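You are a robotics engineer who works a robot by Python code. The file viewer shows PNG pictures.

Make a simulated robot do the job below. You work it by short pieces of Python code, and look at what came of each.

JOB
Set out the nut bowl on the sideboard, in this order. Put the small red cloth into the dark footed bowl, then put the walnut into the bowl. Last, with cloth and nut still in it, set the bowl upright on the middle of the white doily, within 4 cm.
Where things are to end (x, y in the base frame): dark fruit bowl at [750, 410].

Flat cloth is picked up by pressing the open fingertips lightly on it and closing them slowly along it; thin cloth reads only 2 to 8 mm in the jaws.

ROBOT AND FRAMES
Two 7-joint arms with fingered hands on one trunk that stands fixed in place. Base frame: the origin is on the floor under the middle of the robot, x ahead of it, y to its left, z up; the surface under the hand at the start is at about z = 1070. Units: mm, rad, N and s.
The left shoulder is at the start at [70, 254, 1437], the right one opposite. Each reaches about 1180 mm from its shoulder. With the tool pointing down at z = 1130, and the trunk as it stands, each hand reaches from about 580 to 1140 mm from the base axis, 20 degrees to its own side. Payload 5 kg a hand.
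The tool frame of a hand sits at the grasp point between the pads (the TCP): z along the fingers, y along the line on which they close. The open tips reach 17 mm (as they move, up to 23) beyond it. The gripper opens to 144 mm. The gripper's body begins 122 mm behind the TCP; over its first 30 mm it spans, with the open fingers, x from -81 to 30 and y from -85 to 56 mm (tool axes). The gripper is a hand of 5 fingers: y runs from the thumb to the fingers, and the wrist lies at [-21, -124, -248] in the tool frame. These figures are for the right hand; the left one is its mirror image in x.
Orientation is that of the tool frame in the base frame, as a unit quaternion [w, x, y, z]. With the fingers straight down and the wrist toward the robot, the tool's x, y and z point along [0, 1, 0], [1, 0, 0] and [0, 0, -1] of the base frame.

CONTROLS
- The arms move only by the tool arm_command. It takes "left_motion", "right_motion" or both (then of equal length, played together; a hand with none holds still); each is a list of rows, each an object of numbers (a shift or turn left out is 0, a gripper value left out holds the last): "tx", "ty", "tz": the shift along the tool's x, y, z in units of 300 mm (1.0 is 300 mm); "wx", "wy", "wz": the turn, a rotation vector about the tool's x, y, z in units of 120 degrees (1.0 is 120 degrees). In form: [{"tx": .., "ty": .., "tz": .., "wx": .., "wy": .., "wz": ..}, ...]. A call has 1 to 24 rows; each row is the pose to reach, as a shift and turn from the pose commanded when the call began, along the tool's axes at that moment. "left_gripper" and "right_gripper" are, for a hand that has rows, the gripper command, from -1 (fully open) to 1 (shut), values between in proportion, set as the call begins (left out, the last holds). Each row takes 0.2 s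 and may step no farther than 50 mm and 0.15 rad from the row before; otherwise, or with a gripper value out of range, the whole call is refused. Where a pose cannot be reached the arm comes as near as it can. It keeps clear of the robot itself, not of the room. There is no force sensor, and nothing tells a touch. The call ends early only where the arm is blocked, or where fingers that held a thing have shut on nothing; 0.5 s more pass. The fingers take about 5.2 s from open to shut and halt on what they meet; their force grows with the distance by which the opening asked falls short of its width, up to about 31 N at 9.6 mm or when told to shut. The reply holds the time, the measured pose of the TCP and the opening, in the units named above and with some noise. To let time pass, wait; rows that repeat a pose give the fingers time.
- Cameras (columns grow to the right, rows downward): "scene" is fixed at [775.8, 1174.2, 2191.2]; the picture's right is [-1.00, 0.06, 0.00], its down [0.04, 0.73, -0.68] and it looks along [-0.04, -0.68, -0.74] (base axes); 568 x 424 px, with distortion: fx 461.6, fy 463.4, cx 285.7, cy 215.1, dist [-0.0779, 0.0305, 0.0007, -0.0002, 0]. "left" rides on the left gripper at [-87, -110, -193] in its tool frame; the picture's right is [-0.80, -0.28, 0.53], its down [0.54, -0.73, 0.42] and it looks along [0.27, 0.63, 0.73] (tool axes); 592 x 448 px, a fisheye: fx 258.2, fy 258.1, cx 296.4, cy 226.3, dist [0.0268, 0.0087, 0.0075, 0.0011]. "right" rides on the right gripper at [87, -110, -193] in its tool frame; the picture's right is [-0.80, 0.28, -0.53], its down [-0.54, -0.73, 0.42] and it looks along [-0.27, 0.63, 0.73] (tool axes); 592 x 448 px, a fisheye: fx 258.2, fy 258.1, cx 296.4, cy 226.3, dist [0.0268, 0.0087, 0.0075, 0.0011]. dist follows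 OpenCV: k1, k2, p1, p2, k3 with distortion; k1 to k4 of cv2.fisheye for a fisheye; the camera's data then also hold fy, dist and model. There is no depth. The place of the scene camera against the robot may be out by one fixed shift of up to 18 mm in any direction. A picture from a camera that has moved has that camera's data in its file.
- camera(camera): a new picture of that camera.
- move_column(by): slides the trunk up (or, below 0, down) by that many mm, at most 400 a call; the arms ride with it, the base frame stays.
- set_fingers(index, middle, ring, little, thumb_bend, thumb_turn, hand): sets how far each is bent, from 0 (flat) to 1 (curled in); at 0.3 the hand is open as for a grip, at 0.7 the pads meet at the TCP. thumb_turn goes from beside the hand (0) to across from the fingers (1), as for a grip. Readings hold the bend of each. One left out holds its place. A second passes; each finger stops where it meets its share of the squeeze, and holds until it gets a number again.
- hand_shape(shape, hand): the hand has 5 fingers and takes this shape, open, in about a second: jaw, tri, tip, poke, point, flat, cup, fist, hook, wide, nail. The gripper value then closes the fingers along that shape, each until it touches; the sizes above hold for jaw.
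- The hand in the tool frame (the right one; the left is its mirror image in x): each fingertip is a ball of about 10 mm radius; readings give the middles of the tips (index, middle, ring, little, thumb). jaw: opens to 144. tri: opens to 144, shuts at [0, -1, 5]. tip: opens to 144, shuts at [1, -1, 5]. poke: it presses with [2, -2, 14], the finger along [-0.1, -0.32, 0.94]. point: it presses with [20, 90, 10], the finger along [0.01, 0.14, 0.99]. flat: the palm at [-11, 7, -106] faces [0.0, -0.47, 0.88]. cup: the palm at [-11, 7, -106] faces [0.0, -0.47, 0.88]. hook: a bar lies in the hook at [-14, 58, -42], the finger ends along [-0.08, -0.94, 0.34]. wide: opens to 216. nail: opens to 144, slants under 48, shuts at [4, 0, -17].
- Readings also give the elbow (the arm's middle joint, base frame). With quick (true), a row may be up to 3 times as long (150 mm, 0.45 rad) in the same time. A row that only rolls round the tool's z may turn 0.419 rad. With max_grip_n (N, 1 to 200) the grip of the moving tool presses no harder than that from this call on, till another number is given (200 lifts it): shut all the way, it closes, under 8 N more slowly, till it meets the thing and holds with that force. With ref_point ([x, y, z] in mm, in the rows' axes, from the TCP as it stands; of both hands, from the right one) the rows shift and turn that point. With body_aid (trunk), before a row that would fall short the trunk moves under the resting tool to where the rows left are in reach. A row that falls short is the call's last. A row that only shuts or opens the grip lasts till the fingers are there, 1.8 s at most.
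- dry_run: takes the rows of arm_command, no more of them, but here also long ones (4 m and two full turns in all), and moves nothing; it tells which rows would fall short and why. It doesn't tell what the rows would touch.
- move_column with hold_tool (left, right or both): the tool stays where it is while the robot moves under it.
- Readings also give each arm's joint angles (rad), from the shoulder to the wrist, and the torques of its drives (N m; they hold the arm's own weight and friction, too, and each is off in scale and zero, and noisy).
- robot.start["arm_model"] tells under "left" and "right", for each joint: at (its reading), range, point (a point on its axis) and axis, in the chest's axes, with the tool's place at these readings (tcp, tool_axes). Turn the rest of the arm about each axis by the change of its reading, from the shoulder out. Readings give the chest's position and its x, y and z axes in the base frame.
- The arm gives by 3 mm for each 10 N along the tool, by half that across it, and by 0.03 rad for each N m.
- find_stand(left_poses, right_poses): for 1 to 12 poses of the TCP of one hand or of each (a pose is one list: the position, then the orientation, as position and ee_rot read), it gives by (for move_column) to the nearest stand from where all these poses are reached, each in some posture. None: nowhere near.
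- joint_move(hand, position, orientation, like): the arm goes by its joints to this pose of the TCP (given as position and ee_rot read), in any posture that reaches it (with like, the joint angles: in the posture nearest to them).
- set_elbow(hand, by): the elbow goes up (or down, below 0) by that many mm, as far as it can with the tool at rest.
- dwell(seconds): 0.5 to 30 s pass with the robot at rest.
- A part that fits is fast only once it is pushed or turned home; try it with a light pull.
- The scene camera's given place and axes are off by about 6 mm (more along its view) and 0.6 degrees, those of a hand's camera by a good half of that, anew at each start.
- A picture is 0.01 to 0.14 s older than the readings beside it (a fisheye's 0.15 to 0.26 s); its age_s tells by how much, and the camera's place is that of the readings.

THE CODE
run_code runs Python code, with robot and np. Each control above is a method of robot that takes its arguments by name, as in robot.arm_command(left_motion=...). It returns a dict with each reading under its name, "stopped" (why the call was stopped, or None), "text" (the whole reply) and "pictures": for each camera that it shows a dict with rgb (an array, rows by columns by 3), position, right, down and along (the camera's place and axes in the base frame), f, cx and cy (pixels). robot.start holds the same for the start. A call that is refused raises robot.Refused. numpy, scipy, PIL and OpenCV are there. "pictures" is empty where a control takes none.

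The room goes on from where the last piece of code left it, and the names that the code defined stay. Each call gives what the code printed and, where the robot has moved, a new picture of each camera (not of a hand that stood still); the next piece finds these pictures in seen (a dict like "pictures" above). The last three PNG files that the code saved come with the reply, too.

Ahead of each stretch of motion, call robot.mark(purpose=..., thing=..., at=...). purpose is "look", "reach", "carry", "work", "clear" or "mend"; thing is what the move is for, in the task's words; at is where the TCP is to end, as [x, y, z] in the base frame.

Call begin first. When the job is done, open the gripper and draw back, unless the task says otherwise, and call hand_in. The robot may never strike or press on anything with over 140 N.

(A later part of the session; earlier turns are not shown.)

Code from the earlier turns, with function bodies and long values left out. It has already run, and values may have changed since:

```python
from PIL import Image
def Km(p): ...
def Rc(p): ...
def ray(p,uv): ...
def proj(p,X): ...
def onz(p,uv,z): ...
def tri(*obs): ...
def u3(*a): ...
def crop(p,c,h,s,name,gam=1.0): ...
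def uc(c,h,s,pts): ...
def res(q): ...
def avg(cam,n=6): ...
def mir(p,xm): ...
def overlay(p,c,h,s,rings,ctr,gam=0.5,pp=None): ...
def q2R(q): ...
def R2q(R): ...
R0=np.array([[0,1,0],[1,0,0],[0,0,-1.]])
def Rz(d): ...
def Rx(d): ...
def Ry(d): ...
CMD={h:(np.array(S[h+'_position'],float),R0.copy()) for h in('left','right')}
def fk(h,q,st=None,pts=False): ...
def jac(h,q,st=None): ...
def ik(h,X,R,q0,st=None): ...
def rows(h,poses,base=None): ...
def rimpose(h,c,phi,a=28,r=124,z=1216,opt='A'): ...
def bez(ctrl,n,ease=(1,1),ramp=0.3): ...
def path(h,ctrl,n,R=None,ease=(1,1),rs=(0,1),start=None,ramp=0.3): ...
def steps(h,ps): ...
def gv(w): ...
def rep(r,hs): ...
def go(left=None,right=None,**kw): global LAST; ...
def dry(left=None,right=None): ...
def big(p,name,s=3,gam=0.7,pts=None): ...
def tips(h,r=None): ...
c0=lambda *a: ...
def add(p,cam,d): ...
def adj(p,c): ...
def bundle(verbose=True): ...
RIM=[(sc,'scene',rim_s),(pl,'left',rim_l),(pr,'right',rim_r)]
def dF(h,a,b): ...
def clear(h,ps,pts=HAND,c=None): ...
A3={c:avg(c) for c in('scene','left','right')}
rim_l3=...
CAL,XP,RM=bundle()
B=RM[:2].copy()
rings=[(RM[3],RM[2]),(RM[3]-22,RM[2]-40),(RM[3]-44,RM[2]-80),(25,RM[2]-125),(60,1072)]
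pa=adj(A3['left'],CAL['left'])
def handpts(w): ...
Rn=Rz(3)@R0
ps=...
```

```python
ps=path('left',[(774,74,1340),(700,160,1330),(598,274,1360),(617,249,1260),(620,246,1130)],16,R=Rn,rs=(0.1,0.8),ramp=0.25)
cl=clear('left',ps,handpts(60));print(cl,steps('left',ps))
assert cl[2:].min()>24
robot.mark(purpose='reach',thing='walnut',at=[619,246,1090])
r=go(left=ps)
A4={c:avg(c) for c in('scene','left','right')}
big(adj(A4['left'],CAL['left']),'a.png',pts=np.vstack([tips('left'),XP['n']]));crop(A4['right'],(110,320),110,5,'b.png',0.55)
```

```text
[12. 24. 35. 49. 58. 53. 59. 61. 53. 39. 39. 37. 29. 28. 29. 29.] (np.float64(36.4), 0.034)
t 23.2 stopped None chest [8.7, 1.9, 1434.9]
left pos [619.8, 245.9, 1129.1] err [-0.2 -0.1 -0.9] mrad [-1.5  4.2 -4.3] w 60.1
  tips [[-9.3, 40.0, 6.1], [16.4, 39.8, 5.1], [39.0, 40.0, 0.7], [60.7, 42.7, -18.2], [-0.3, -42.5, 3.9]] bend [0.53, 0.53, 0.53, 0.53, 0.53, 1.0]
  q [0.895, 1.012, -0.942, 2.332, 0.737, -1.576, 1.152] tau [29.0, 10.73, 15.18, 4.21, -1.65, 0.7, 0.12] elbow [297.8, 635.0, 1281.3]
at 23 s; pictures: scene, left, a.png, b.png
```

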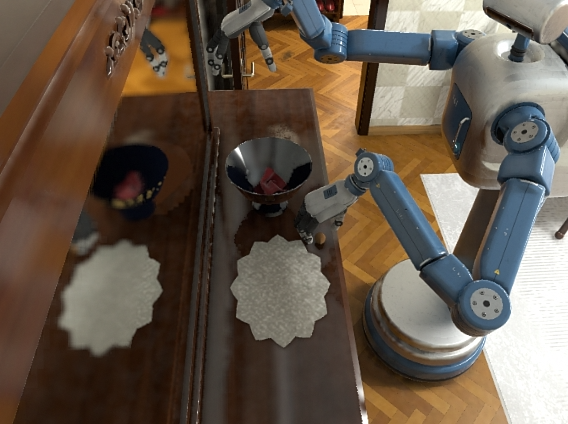

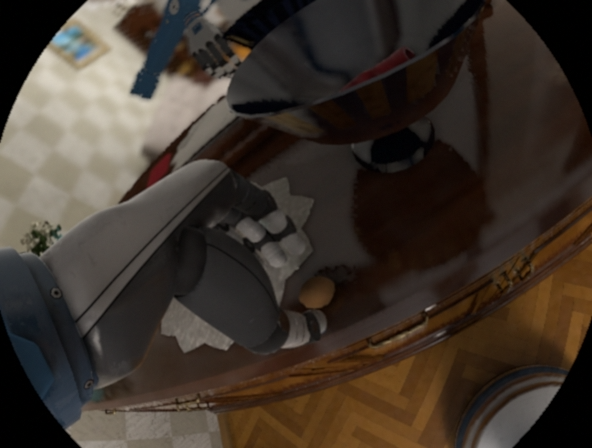

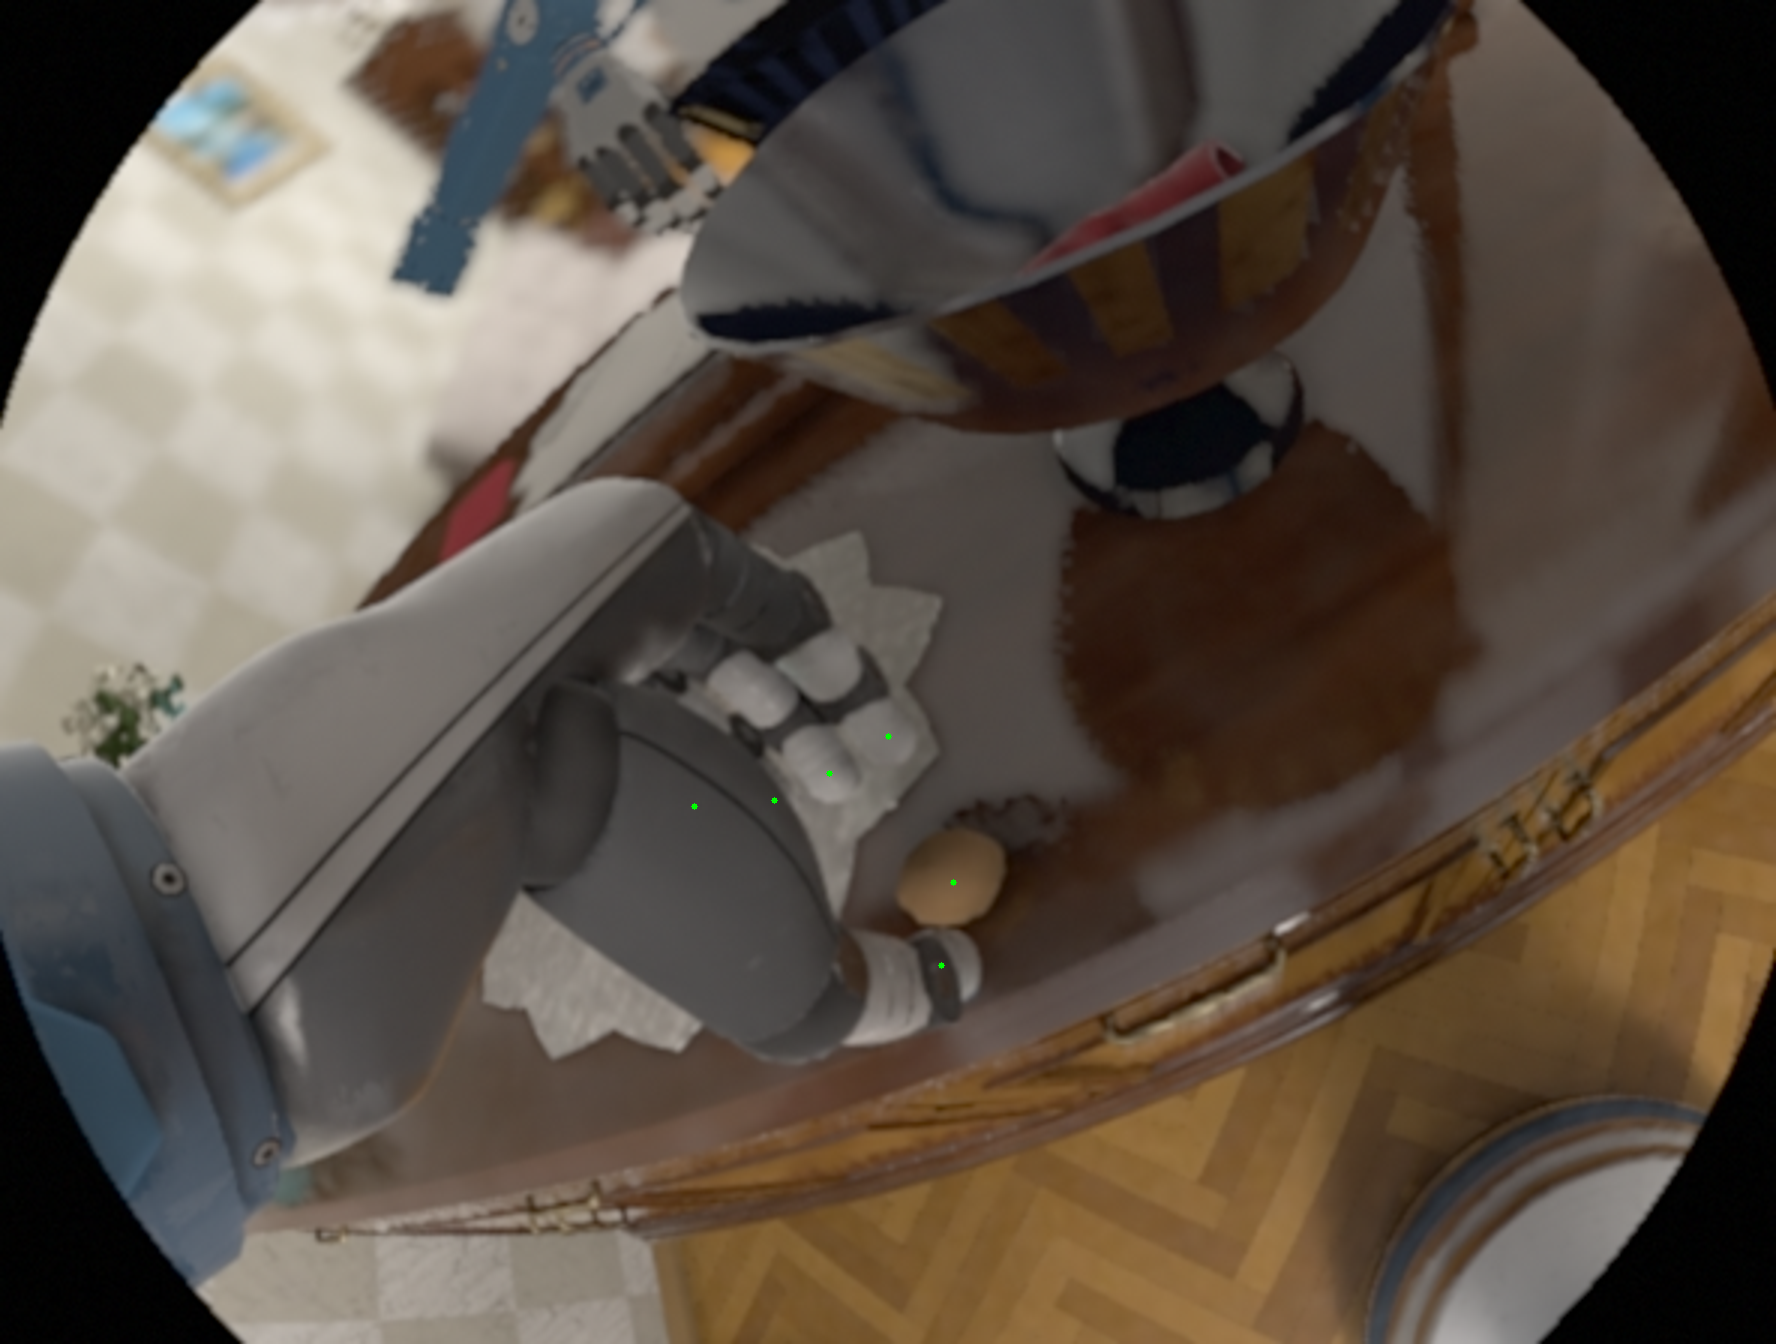

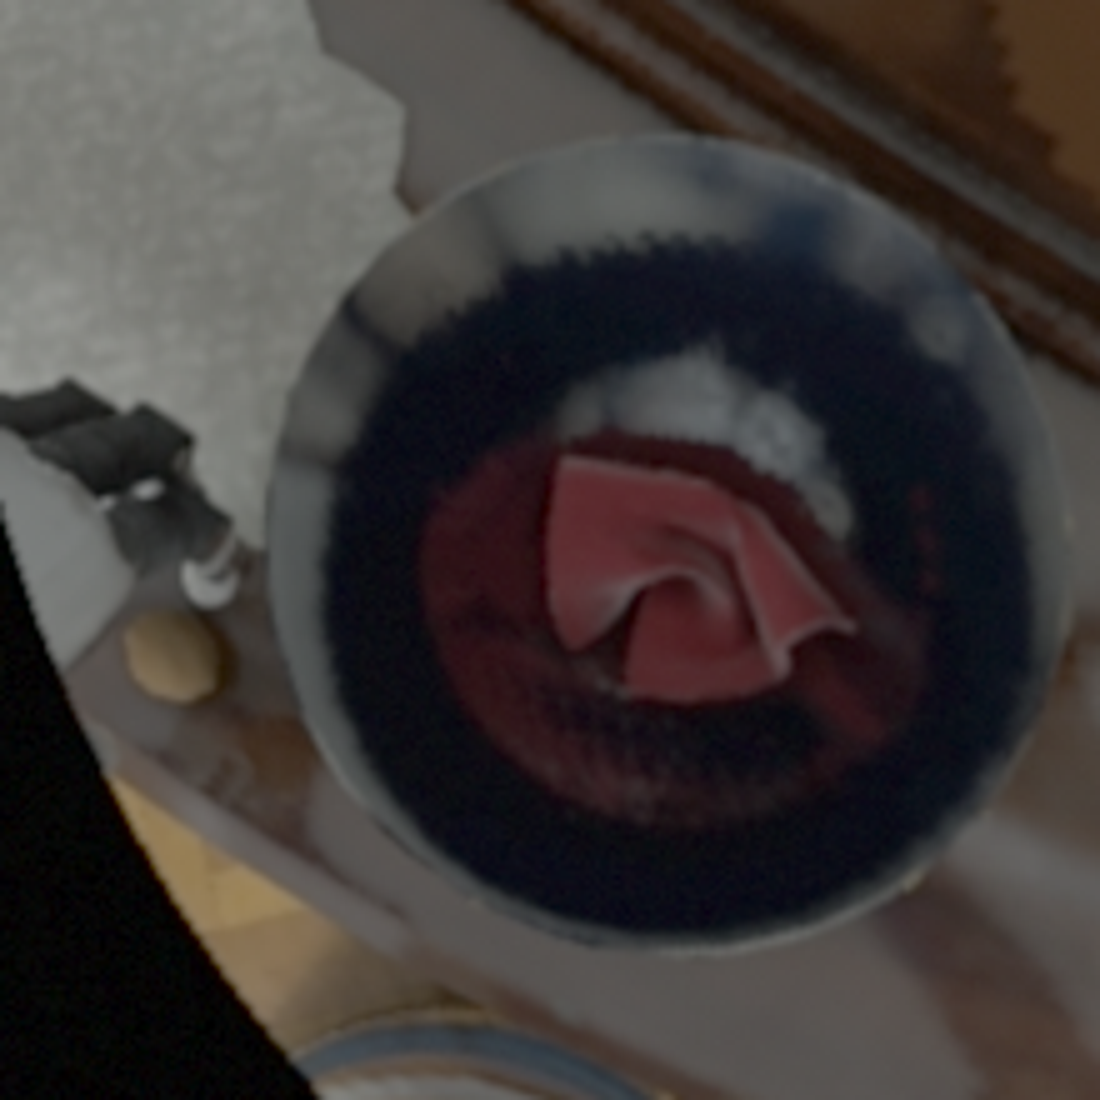

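```python
add(A4['left'],'left',dict(n=u3(951,878),d1=u3(861,531),d0=u3(942,598),d11=u3(939,750),d8=u3(553,1059),d9=u3(683,1052),d7=u3(484,1001)))
RIM.append((A4['left'],'left',u3((682,290),(690,250),(720,195),(800,108),(880,42))))
CAL,XP,RM=bundle();B=RM[:2].copy()
pa=adj(A4['left'],CAL['left'])
for z in(1084,1087): print(onz(pa,u3((951,878),(896,898),(1004,850),(920,845),(985,912)),z))
print(onz(pa,u3((750,355),(900,322),(1100,250),(1300,148),(1420,62)),RM[2])[:,:2]-B)
Image.fromarray(overlay(pa,(350,100),135,5,[(RM[3],RM[2]),(RM[3]-21,RM[2]-40),(RM[3]-42,RM[2]-80),(60,1072)],B,0.5)).save('a.png')
```

```text
rms 0.8429189806935812 {'scene': array([ 0.9, -5.4, 11.3, -1.6, -3. , -7.9]), 'left': array([-0.9,  0.2, -2.6,  2.8,  0.9,  1.3]), 'right': array([-2.6, -3.4,  4.8,  2.4, -5.4,  8.4])} 
rim [ 771.7   81.1 1243.5  135.1] [1.8 1.6 2.4 0.3] doily z 1070.3 2.4 centre [ 750.2  412.3 1070.3]
{'c0': array([ 772.2,  621.1, 1072.9]), 'c1': array([ 642. ,  622.5, 1074.4]), 'c2': array([ 779.8,  749.4, 1075.8]), 'c3': array([ 650.4,  751. , 1075. ]), 'n': array([ 619.8,  251.7, 1083.4])}
[[ 619.6  251.5 1084. ]
 [ 622.3  275.  1084. ]
 [ 619.9  229.1 1084. ]
 [ 637.5  259.3 1084. ]
 [ 602.1  243.4 1084. ]]
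[[ 618.3  250.3 1087. ]
 [ 621.   273.5 1087. ]
 [ 618.6  228.2 1087. ]
 [ 635.9  258.  1087. ]
 [ 601.   242.2 1087. ]]
[[ -74.9  113.2]
 [-108.7   76.7]
 [-128.6   36.3]
 [-133.4   -9.2]
 [-126.4  -49.2]]
at 23 s; pictures: a.png
```

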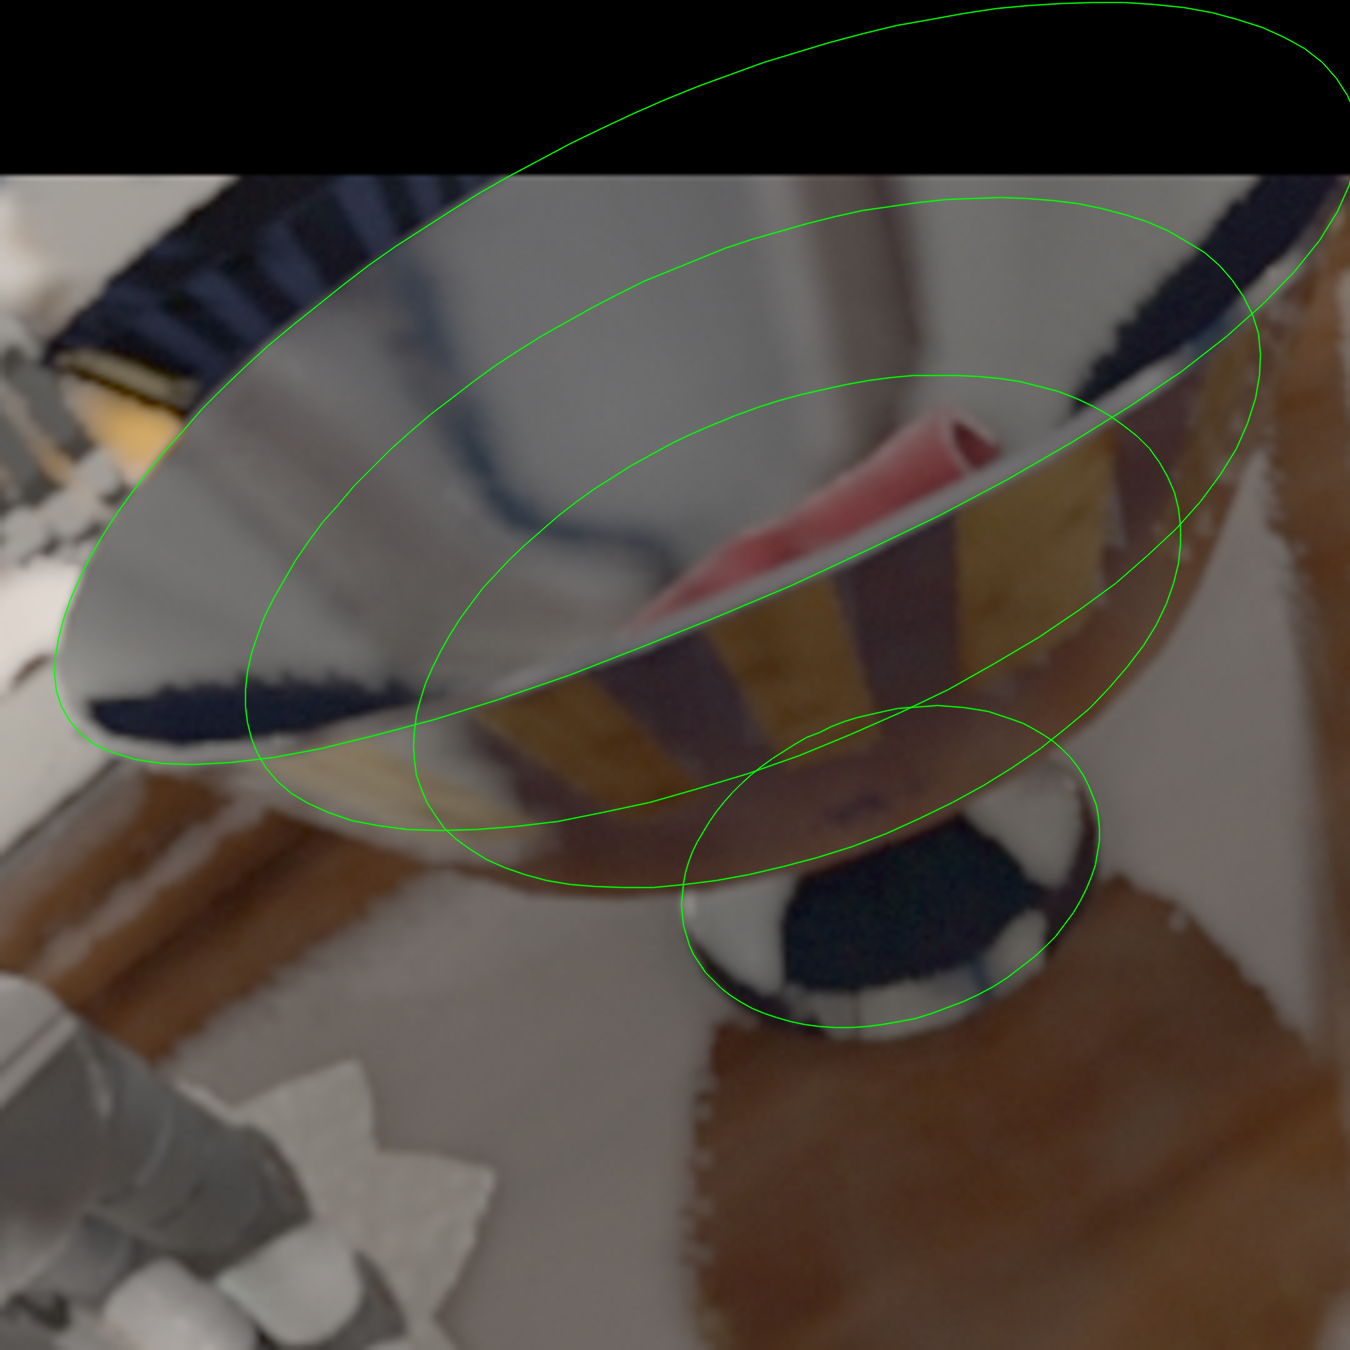

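```python
robot.mark(purpose='reach',thing='walnut',at=[620,248,1089])
r=go(left=path('left',[(620.5,248,1105),(620.5,248,1089.5)],4,R=Rz(1)@Ry(-1)@R0,ramp=0.5))
r=go(left=[CMD['left']],left_gripper=1.0,max_grip_n=10)
p=avg('left');crop(p,(300,280),70,8,'a.png',0.6)
```

```text
t 24.4 stopped None chest [8.6, 1.9, 1434.9]
left pos [619.8, 246.5, 1088.1] err [-0.7 -1.5 -1.4] mrad [-3.   0.5  2.3] w 60.1
  tips [[-9.3, 40.0, 6.1], [16.4, 39.8, 5.1], [39.0, 40.0, 0.7], [60.7, 42.7, -18.2], [-0.3, -42.5, 3.9]] bend [0.53, 0.53, 0.53, 0.53, 0.53, 1.0]
  q [0.817, 1.03, -0.972, 2.321, 0.644, -1.473, 1.138] tau [27.72, 13.29, 14.43, 5.67, -1.58, 0.69, 0.1] elbow [274.7, 638.6, 1267.0]
t 26.5 stopped None chest [8.4, 1.9, 1434.9]
left pos [619.6, 246.5, 1088.3] err [-0.9 -1.5 -1.2] mrad [-3.   0.5  2.3] w 21.6
  tips [[-9.3, 19.6, 5.9], [16.3, 20.0, 5.4], [38.8, 13.6, 0.0], [61.0, 16.6, -18.9], [-0.1, -24.3, 4.0]] bend [0.64, 0.64, 0.68, 0.68, 0.63, 1.0]
  q [0.817, 1.031, -0.972, 2.321, 0.644, -1.473, 1.138] tau [27.19, 12.71, 14.44, 5.14, -1.62, 0.88, 0.21] elbow [274.7, 638.6, 1267.0]
at 27 s; pictures: scene, left, a.png
```

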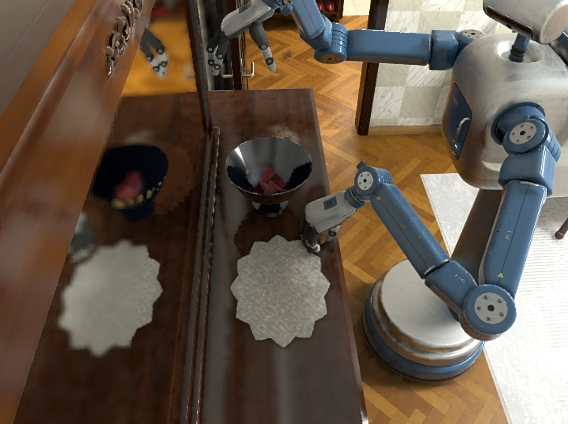

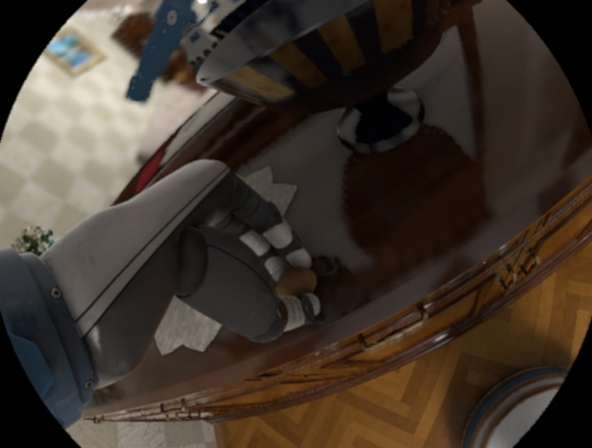

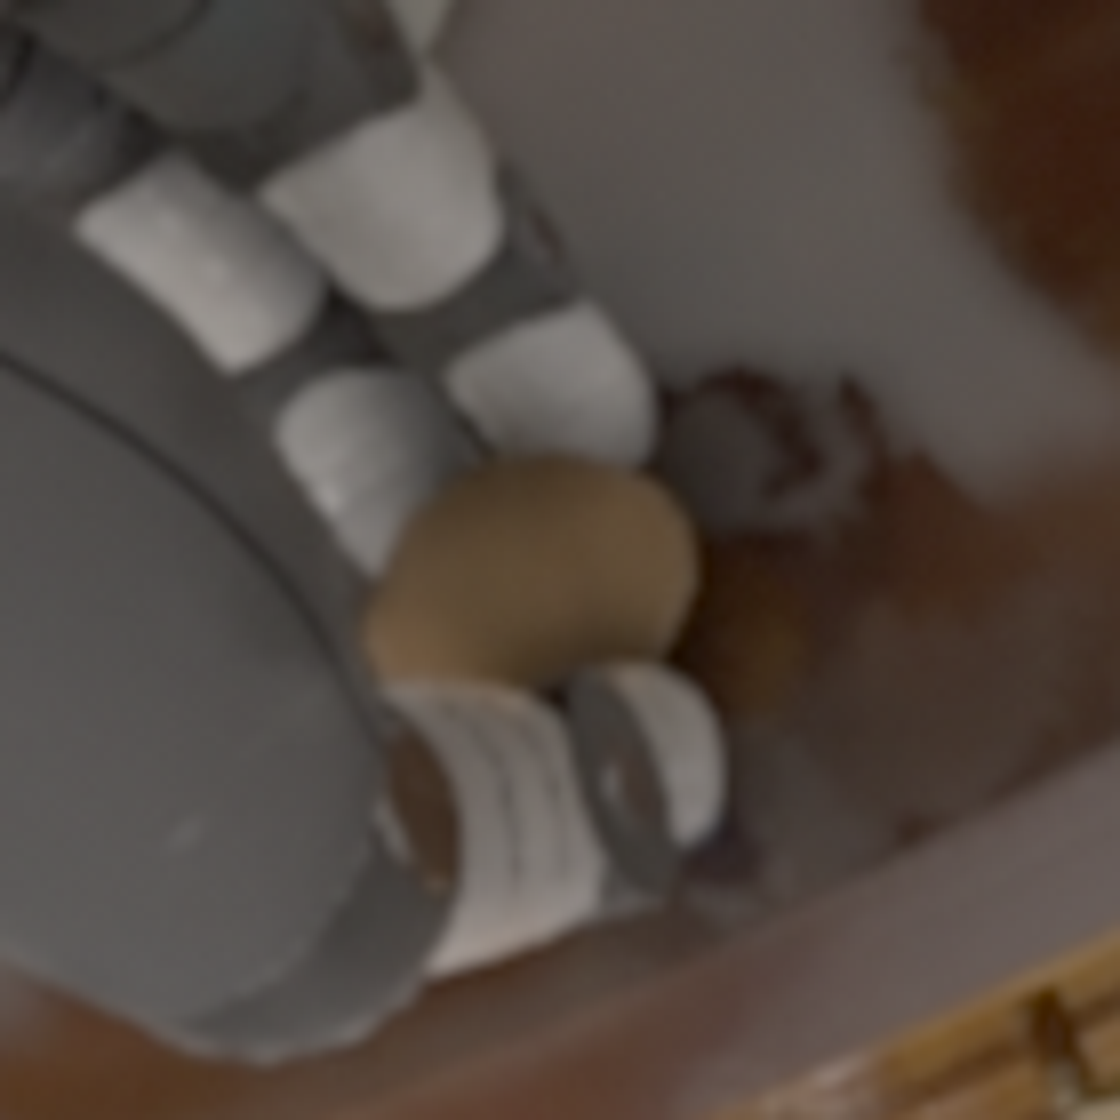

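```python
A5=p;pa=adj(A5,CAL['left'])
Image.fromarray(overlay(pa,(330,90),140,5,[(RM[3],RM[2]),(RM[3]-20,RM[2]-40),(RM[3]-40,RM[2]-80),(20,1112),(60,1070)],B,0.45)).crop((0,250,1400,1100)).save('a.png')
crop(A4['scene'],(269,178),30,16,'b.png',0.6)
pR=adj(A4['right'],CAL['right']);pS=adj(A4['scene'],CAL['scene']);pL=adj(A4['left'],CAL['left'])
for uv in[(560,457),(858,628),(622,690),(570,652),(680,570),(780,650)]:
    for z in(1130,1150):
        X=onz(pR,uc((110,320),110,5,uv),z);print(uv,X,(proj(pS,X)-[239,148]+.5)*16)
```

```text
(560, 457) [[ 778.6  149.  1130. ]] [[465.6 924.2]]
(560, 457) [[ 776.8  145.3 1150. ]] [[471.8 839.5]]
(858, 628) [[ 781.4    9.6 1130. ]] [[437.5 446.2]]
(858, 628) [[ 779.5   10.8 1150. ]] [[444.1 379. ]]
(622, 690) [[ 711.9   81.4 1130. ]] [[784.4 674.4]]
(622, 690) [[ 712.5   80.1 1150. ]] [[781.9 599. ]]
(570, 652) [[ 714.3  106.3 1130. ]] [[779.  760.8]]
(570, 652) [[ 714.8  104.1 1150. ]] [[776.6 682.2]]
(680, 570) [[ 765.7   84.  1130. ]] [[521.9 691.5]]
(680, 570) [[ 764.3   82.6 1150. ]] [[526.5 615.5]]
(780, 650) [[ 757.8   33.6 1130. ]] [[553.2 520.9]]
(780, 650) [[ 756.7   34.  1150. ]] [[556.8 451.1]]
at 27 s; pictures: a.png, b.png
```

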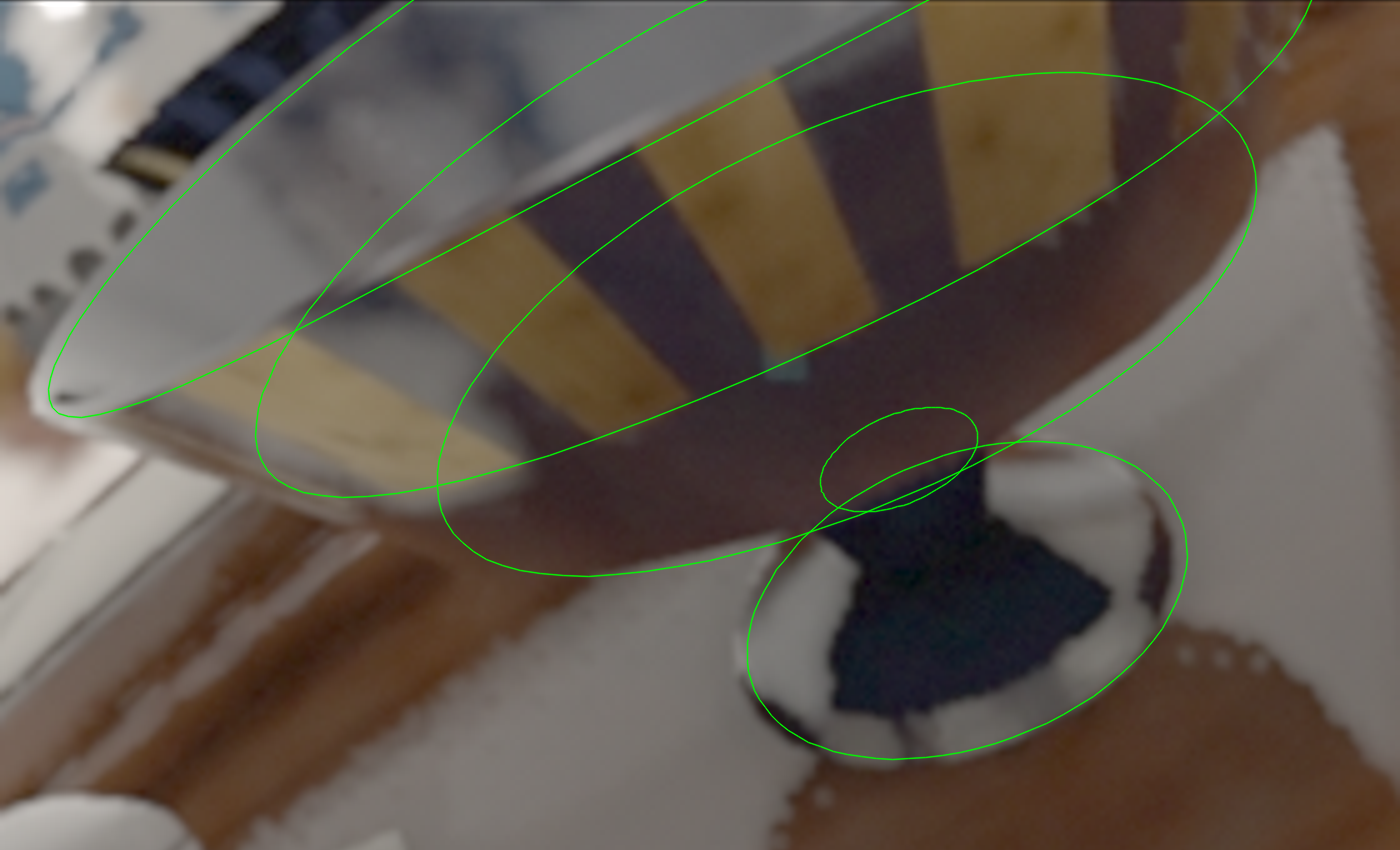

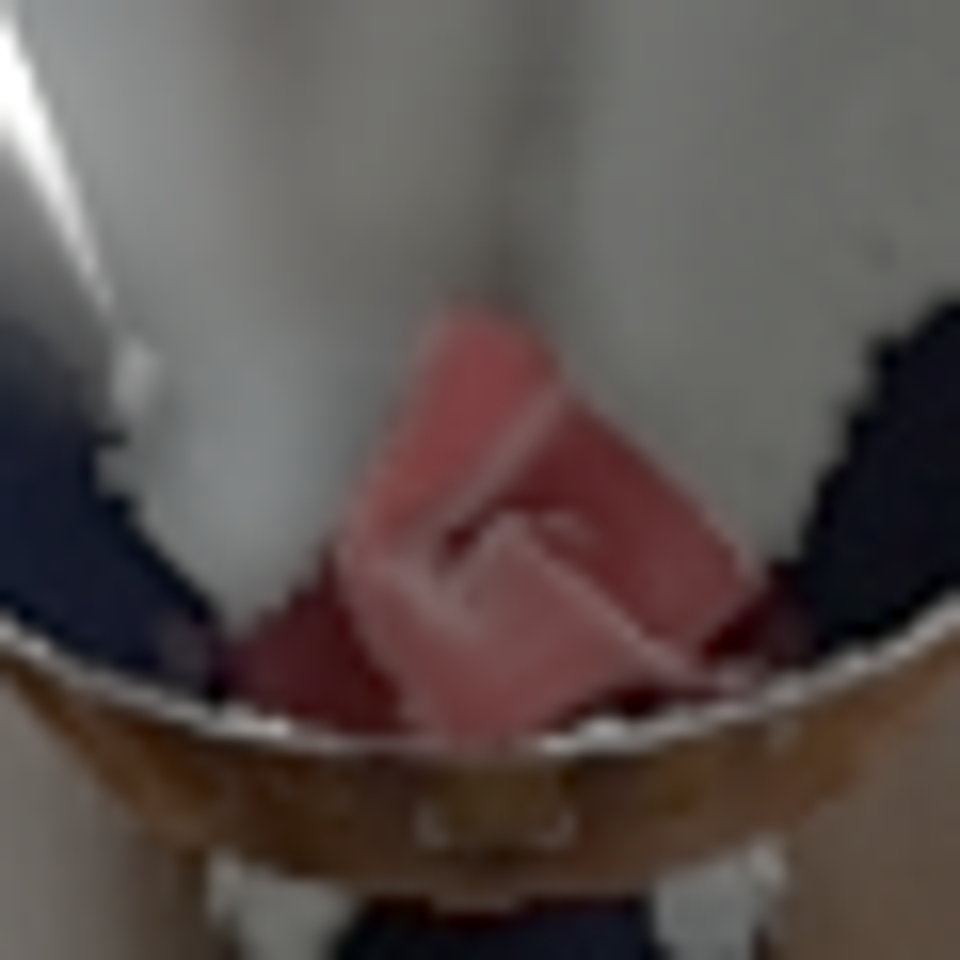

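```python
ps=path('left',[(617,251,1260),(596,276,1360),(700,160,1330),(772,75,1345),(772,75,1177)],19,R=Rz(0)@R0,ramp=0.3)
cl=clear('left',ps,handpts(30));print(cl,steps('left',ps))
assert cl[:-3].min()>24
robot.mark(purpose='carry',thing='walnut',at=[772,75,1177])
r=go(left=ps)
p=avg('left');A6=p;crop(p,(310,285),90,6,'a.png',0.55)
```

```text
[35. 32. 31. 29. 33. 43. 45. 43. 52. 62. 60. 60. 64. 57. 49. 40. 30. 25. 21.] (np.float64(34.6), 0.002)
t 31.3 stopped None chest [9.3, 1.8, 1436.6]
left pos [771.9, 76.3, 1175.8] err [-0.1  1.3 -1.2] mrad [-0.   0.   2.8] w 20.2
  tips [[-8.8, 19.1, 5.9], [16.5, 19.3, 4.9], [38.7, 12.9, 0.5], [60.8, 16.4, -18.4], [0.3, -24.7, 4.4]] bend [0.65, 0.65, 0.69, 0.69, 0.63, 1.0]
  q [1.211, 0.557, -1.138, 1.878, 0.733, -1.614, 1.11] tau [41.66, 2.2, 17.14, 4.57, -1.64, 0.98, 0.21] elbow [464.1, 475.4, 1303.6]
at 31 s; pictures: scene, left, a.png
```

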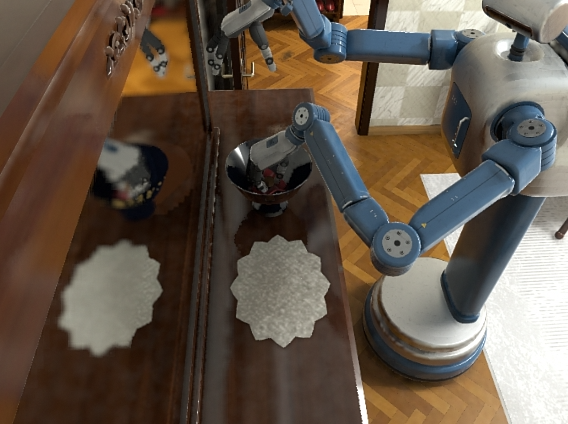

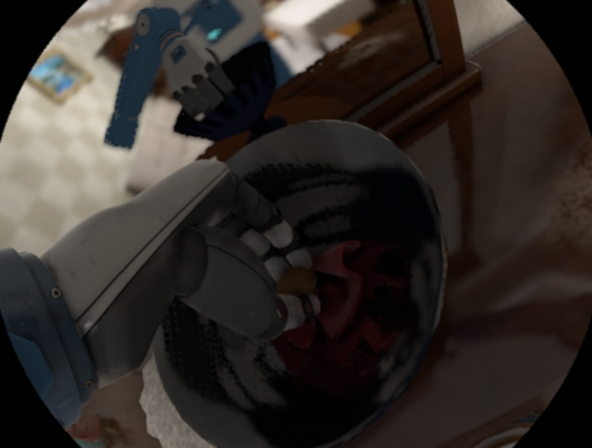

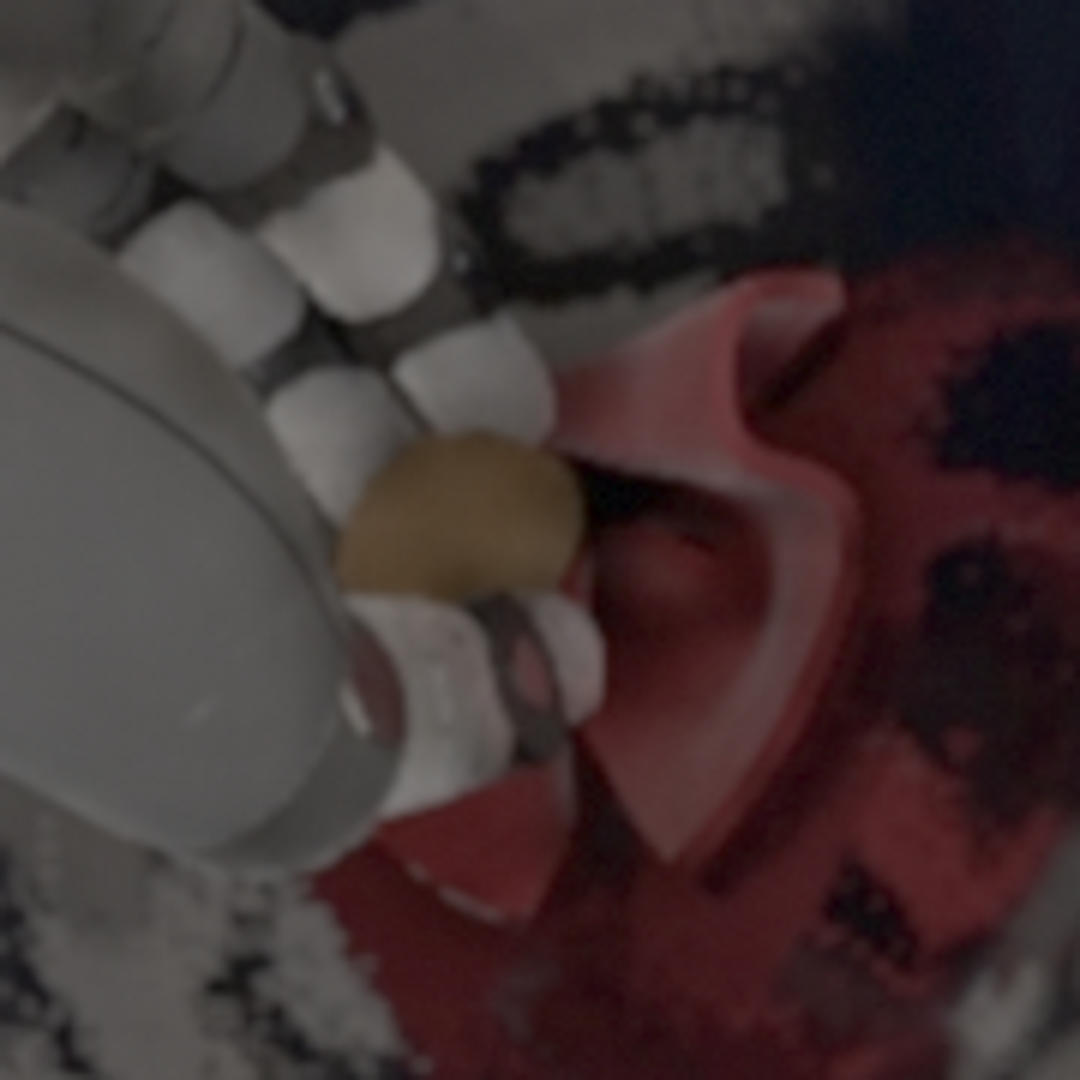

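```python
robot.mark(purpose='clear',thing='walnut',at=[772,75,1173])
r=go(left=path('left',[(772,75,1173)],2,ease=(0,1)),left_gripper=gv(60))
p=avg('left');A7=p;big(p,'a.png',gam=0.55)
```

```text
t 32.2 stopped None chest [9.2, 1.9, 1436.6]
left pos [771.6, 78.1, 1171.8] err [-0.4  3.1 -1.2] mrad [-0.   0.   2.8] w 58.4
  tips [[-7.3, 40.1, 6.2], [15.7, 40.6, 4.8], [39.2, 40.6, 1.0], [60.1, 42.8, -17.1], [0.3, -40.5, 3.6]] bend [0.53, 0.54, 0.53, 0.54, 0.55, 1.0]
  q [1.206, 0.559, -1.14, 1.88, 0.73, -1.611, 1.112] tau [41.74, 1.69, 16.97, 4.53, -1.56, 0.73, 0.2] elbow [462.7, 474.9, 1304.5]
at 32 s; pictures: scene, left, a.png
```

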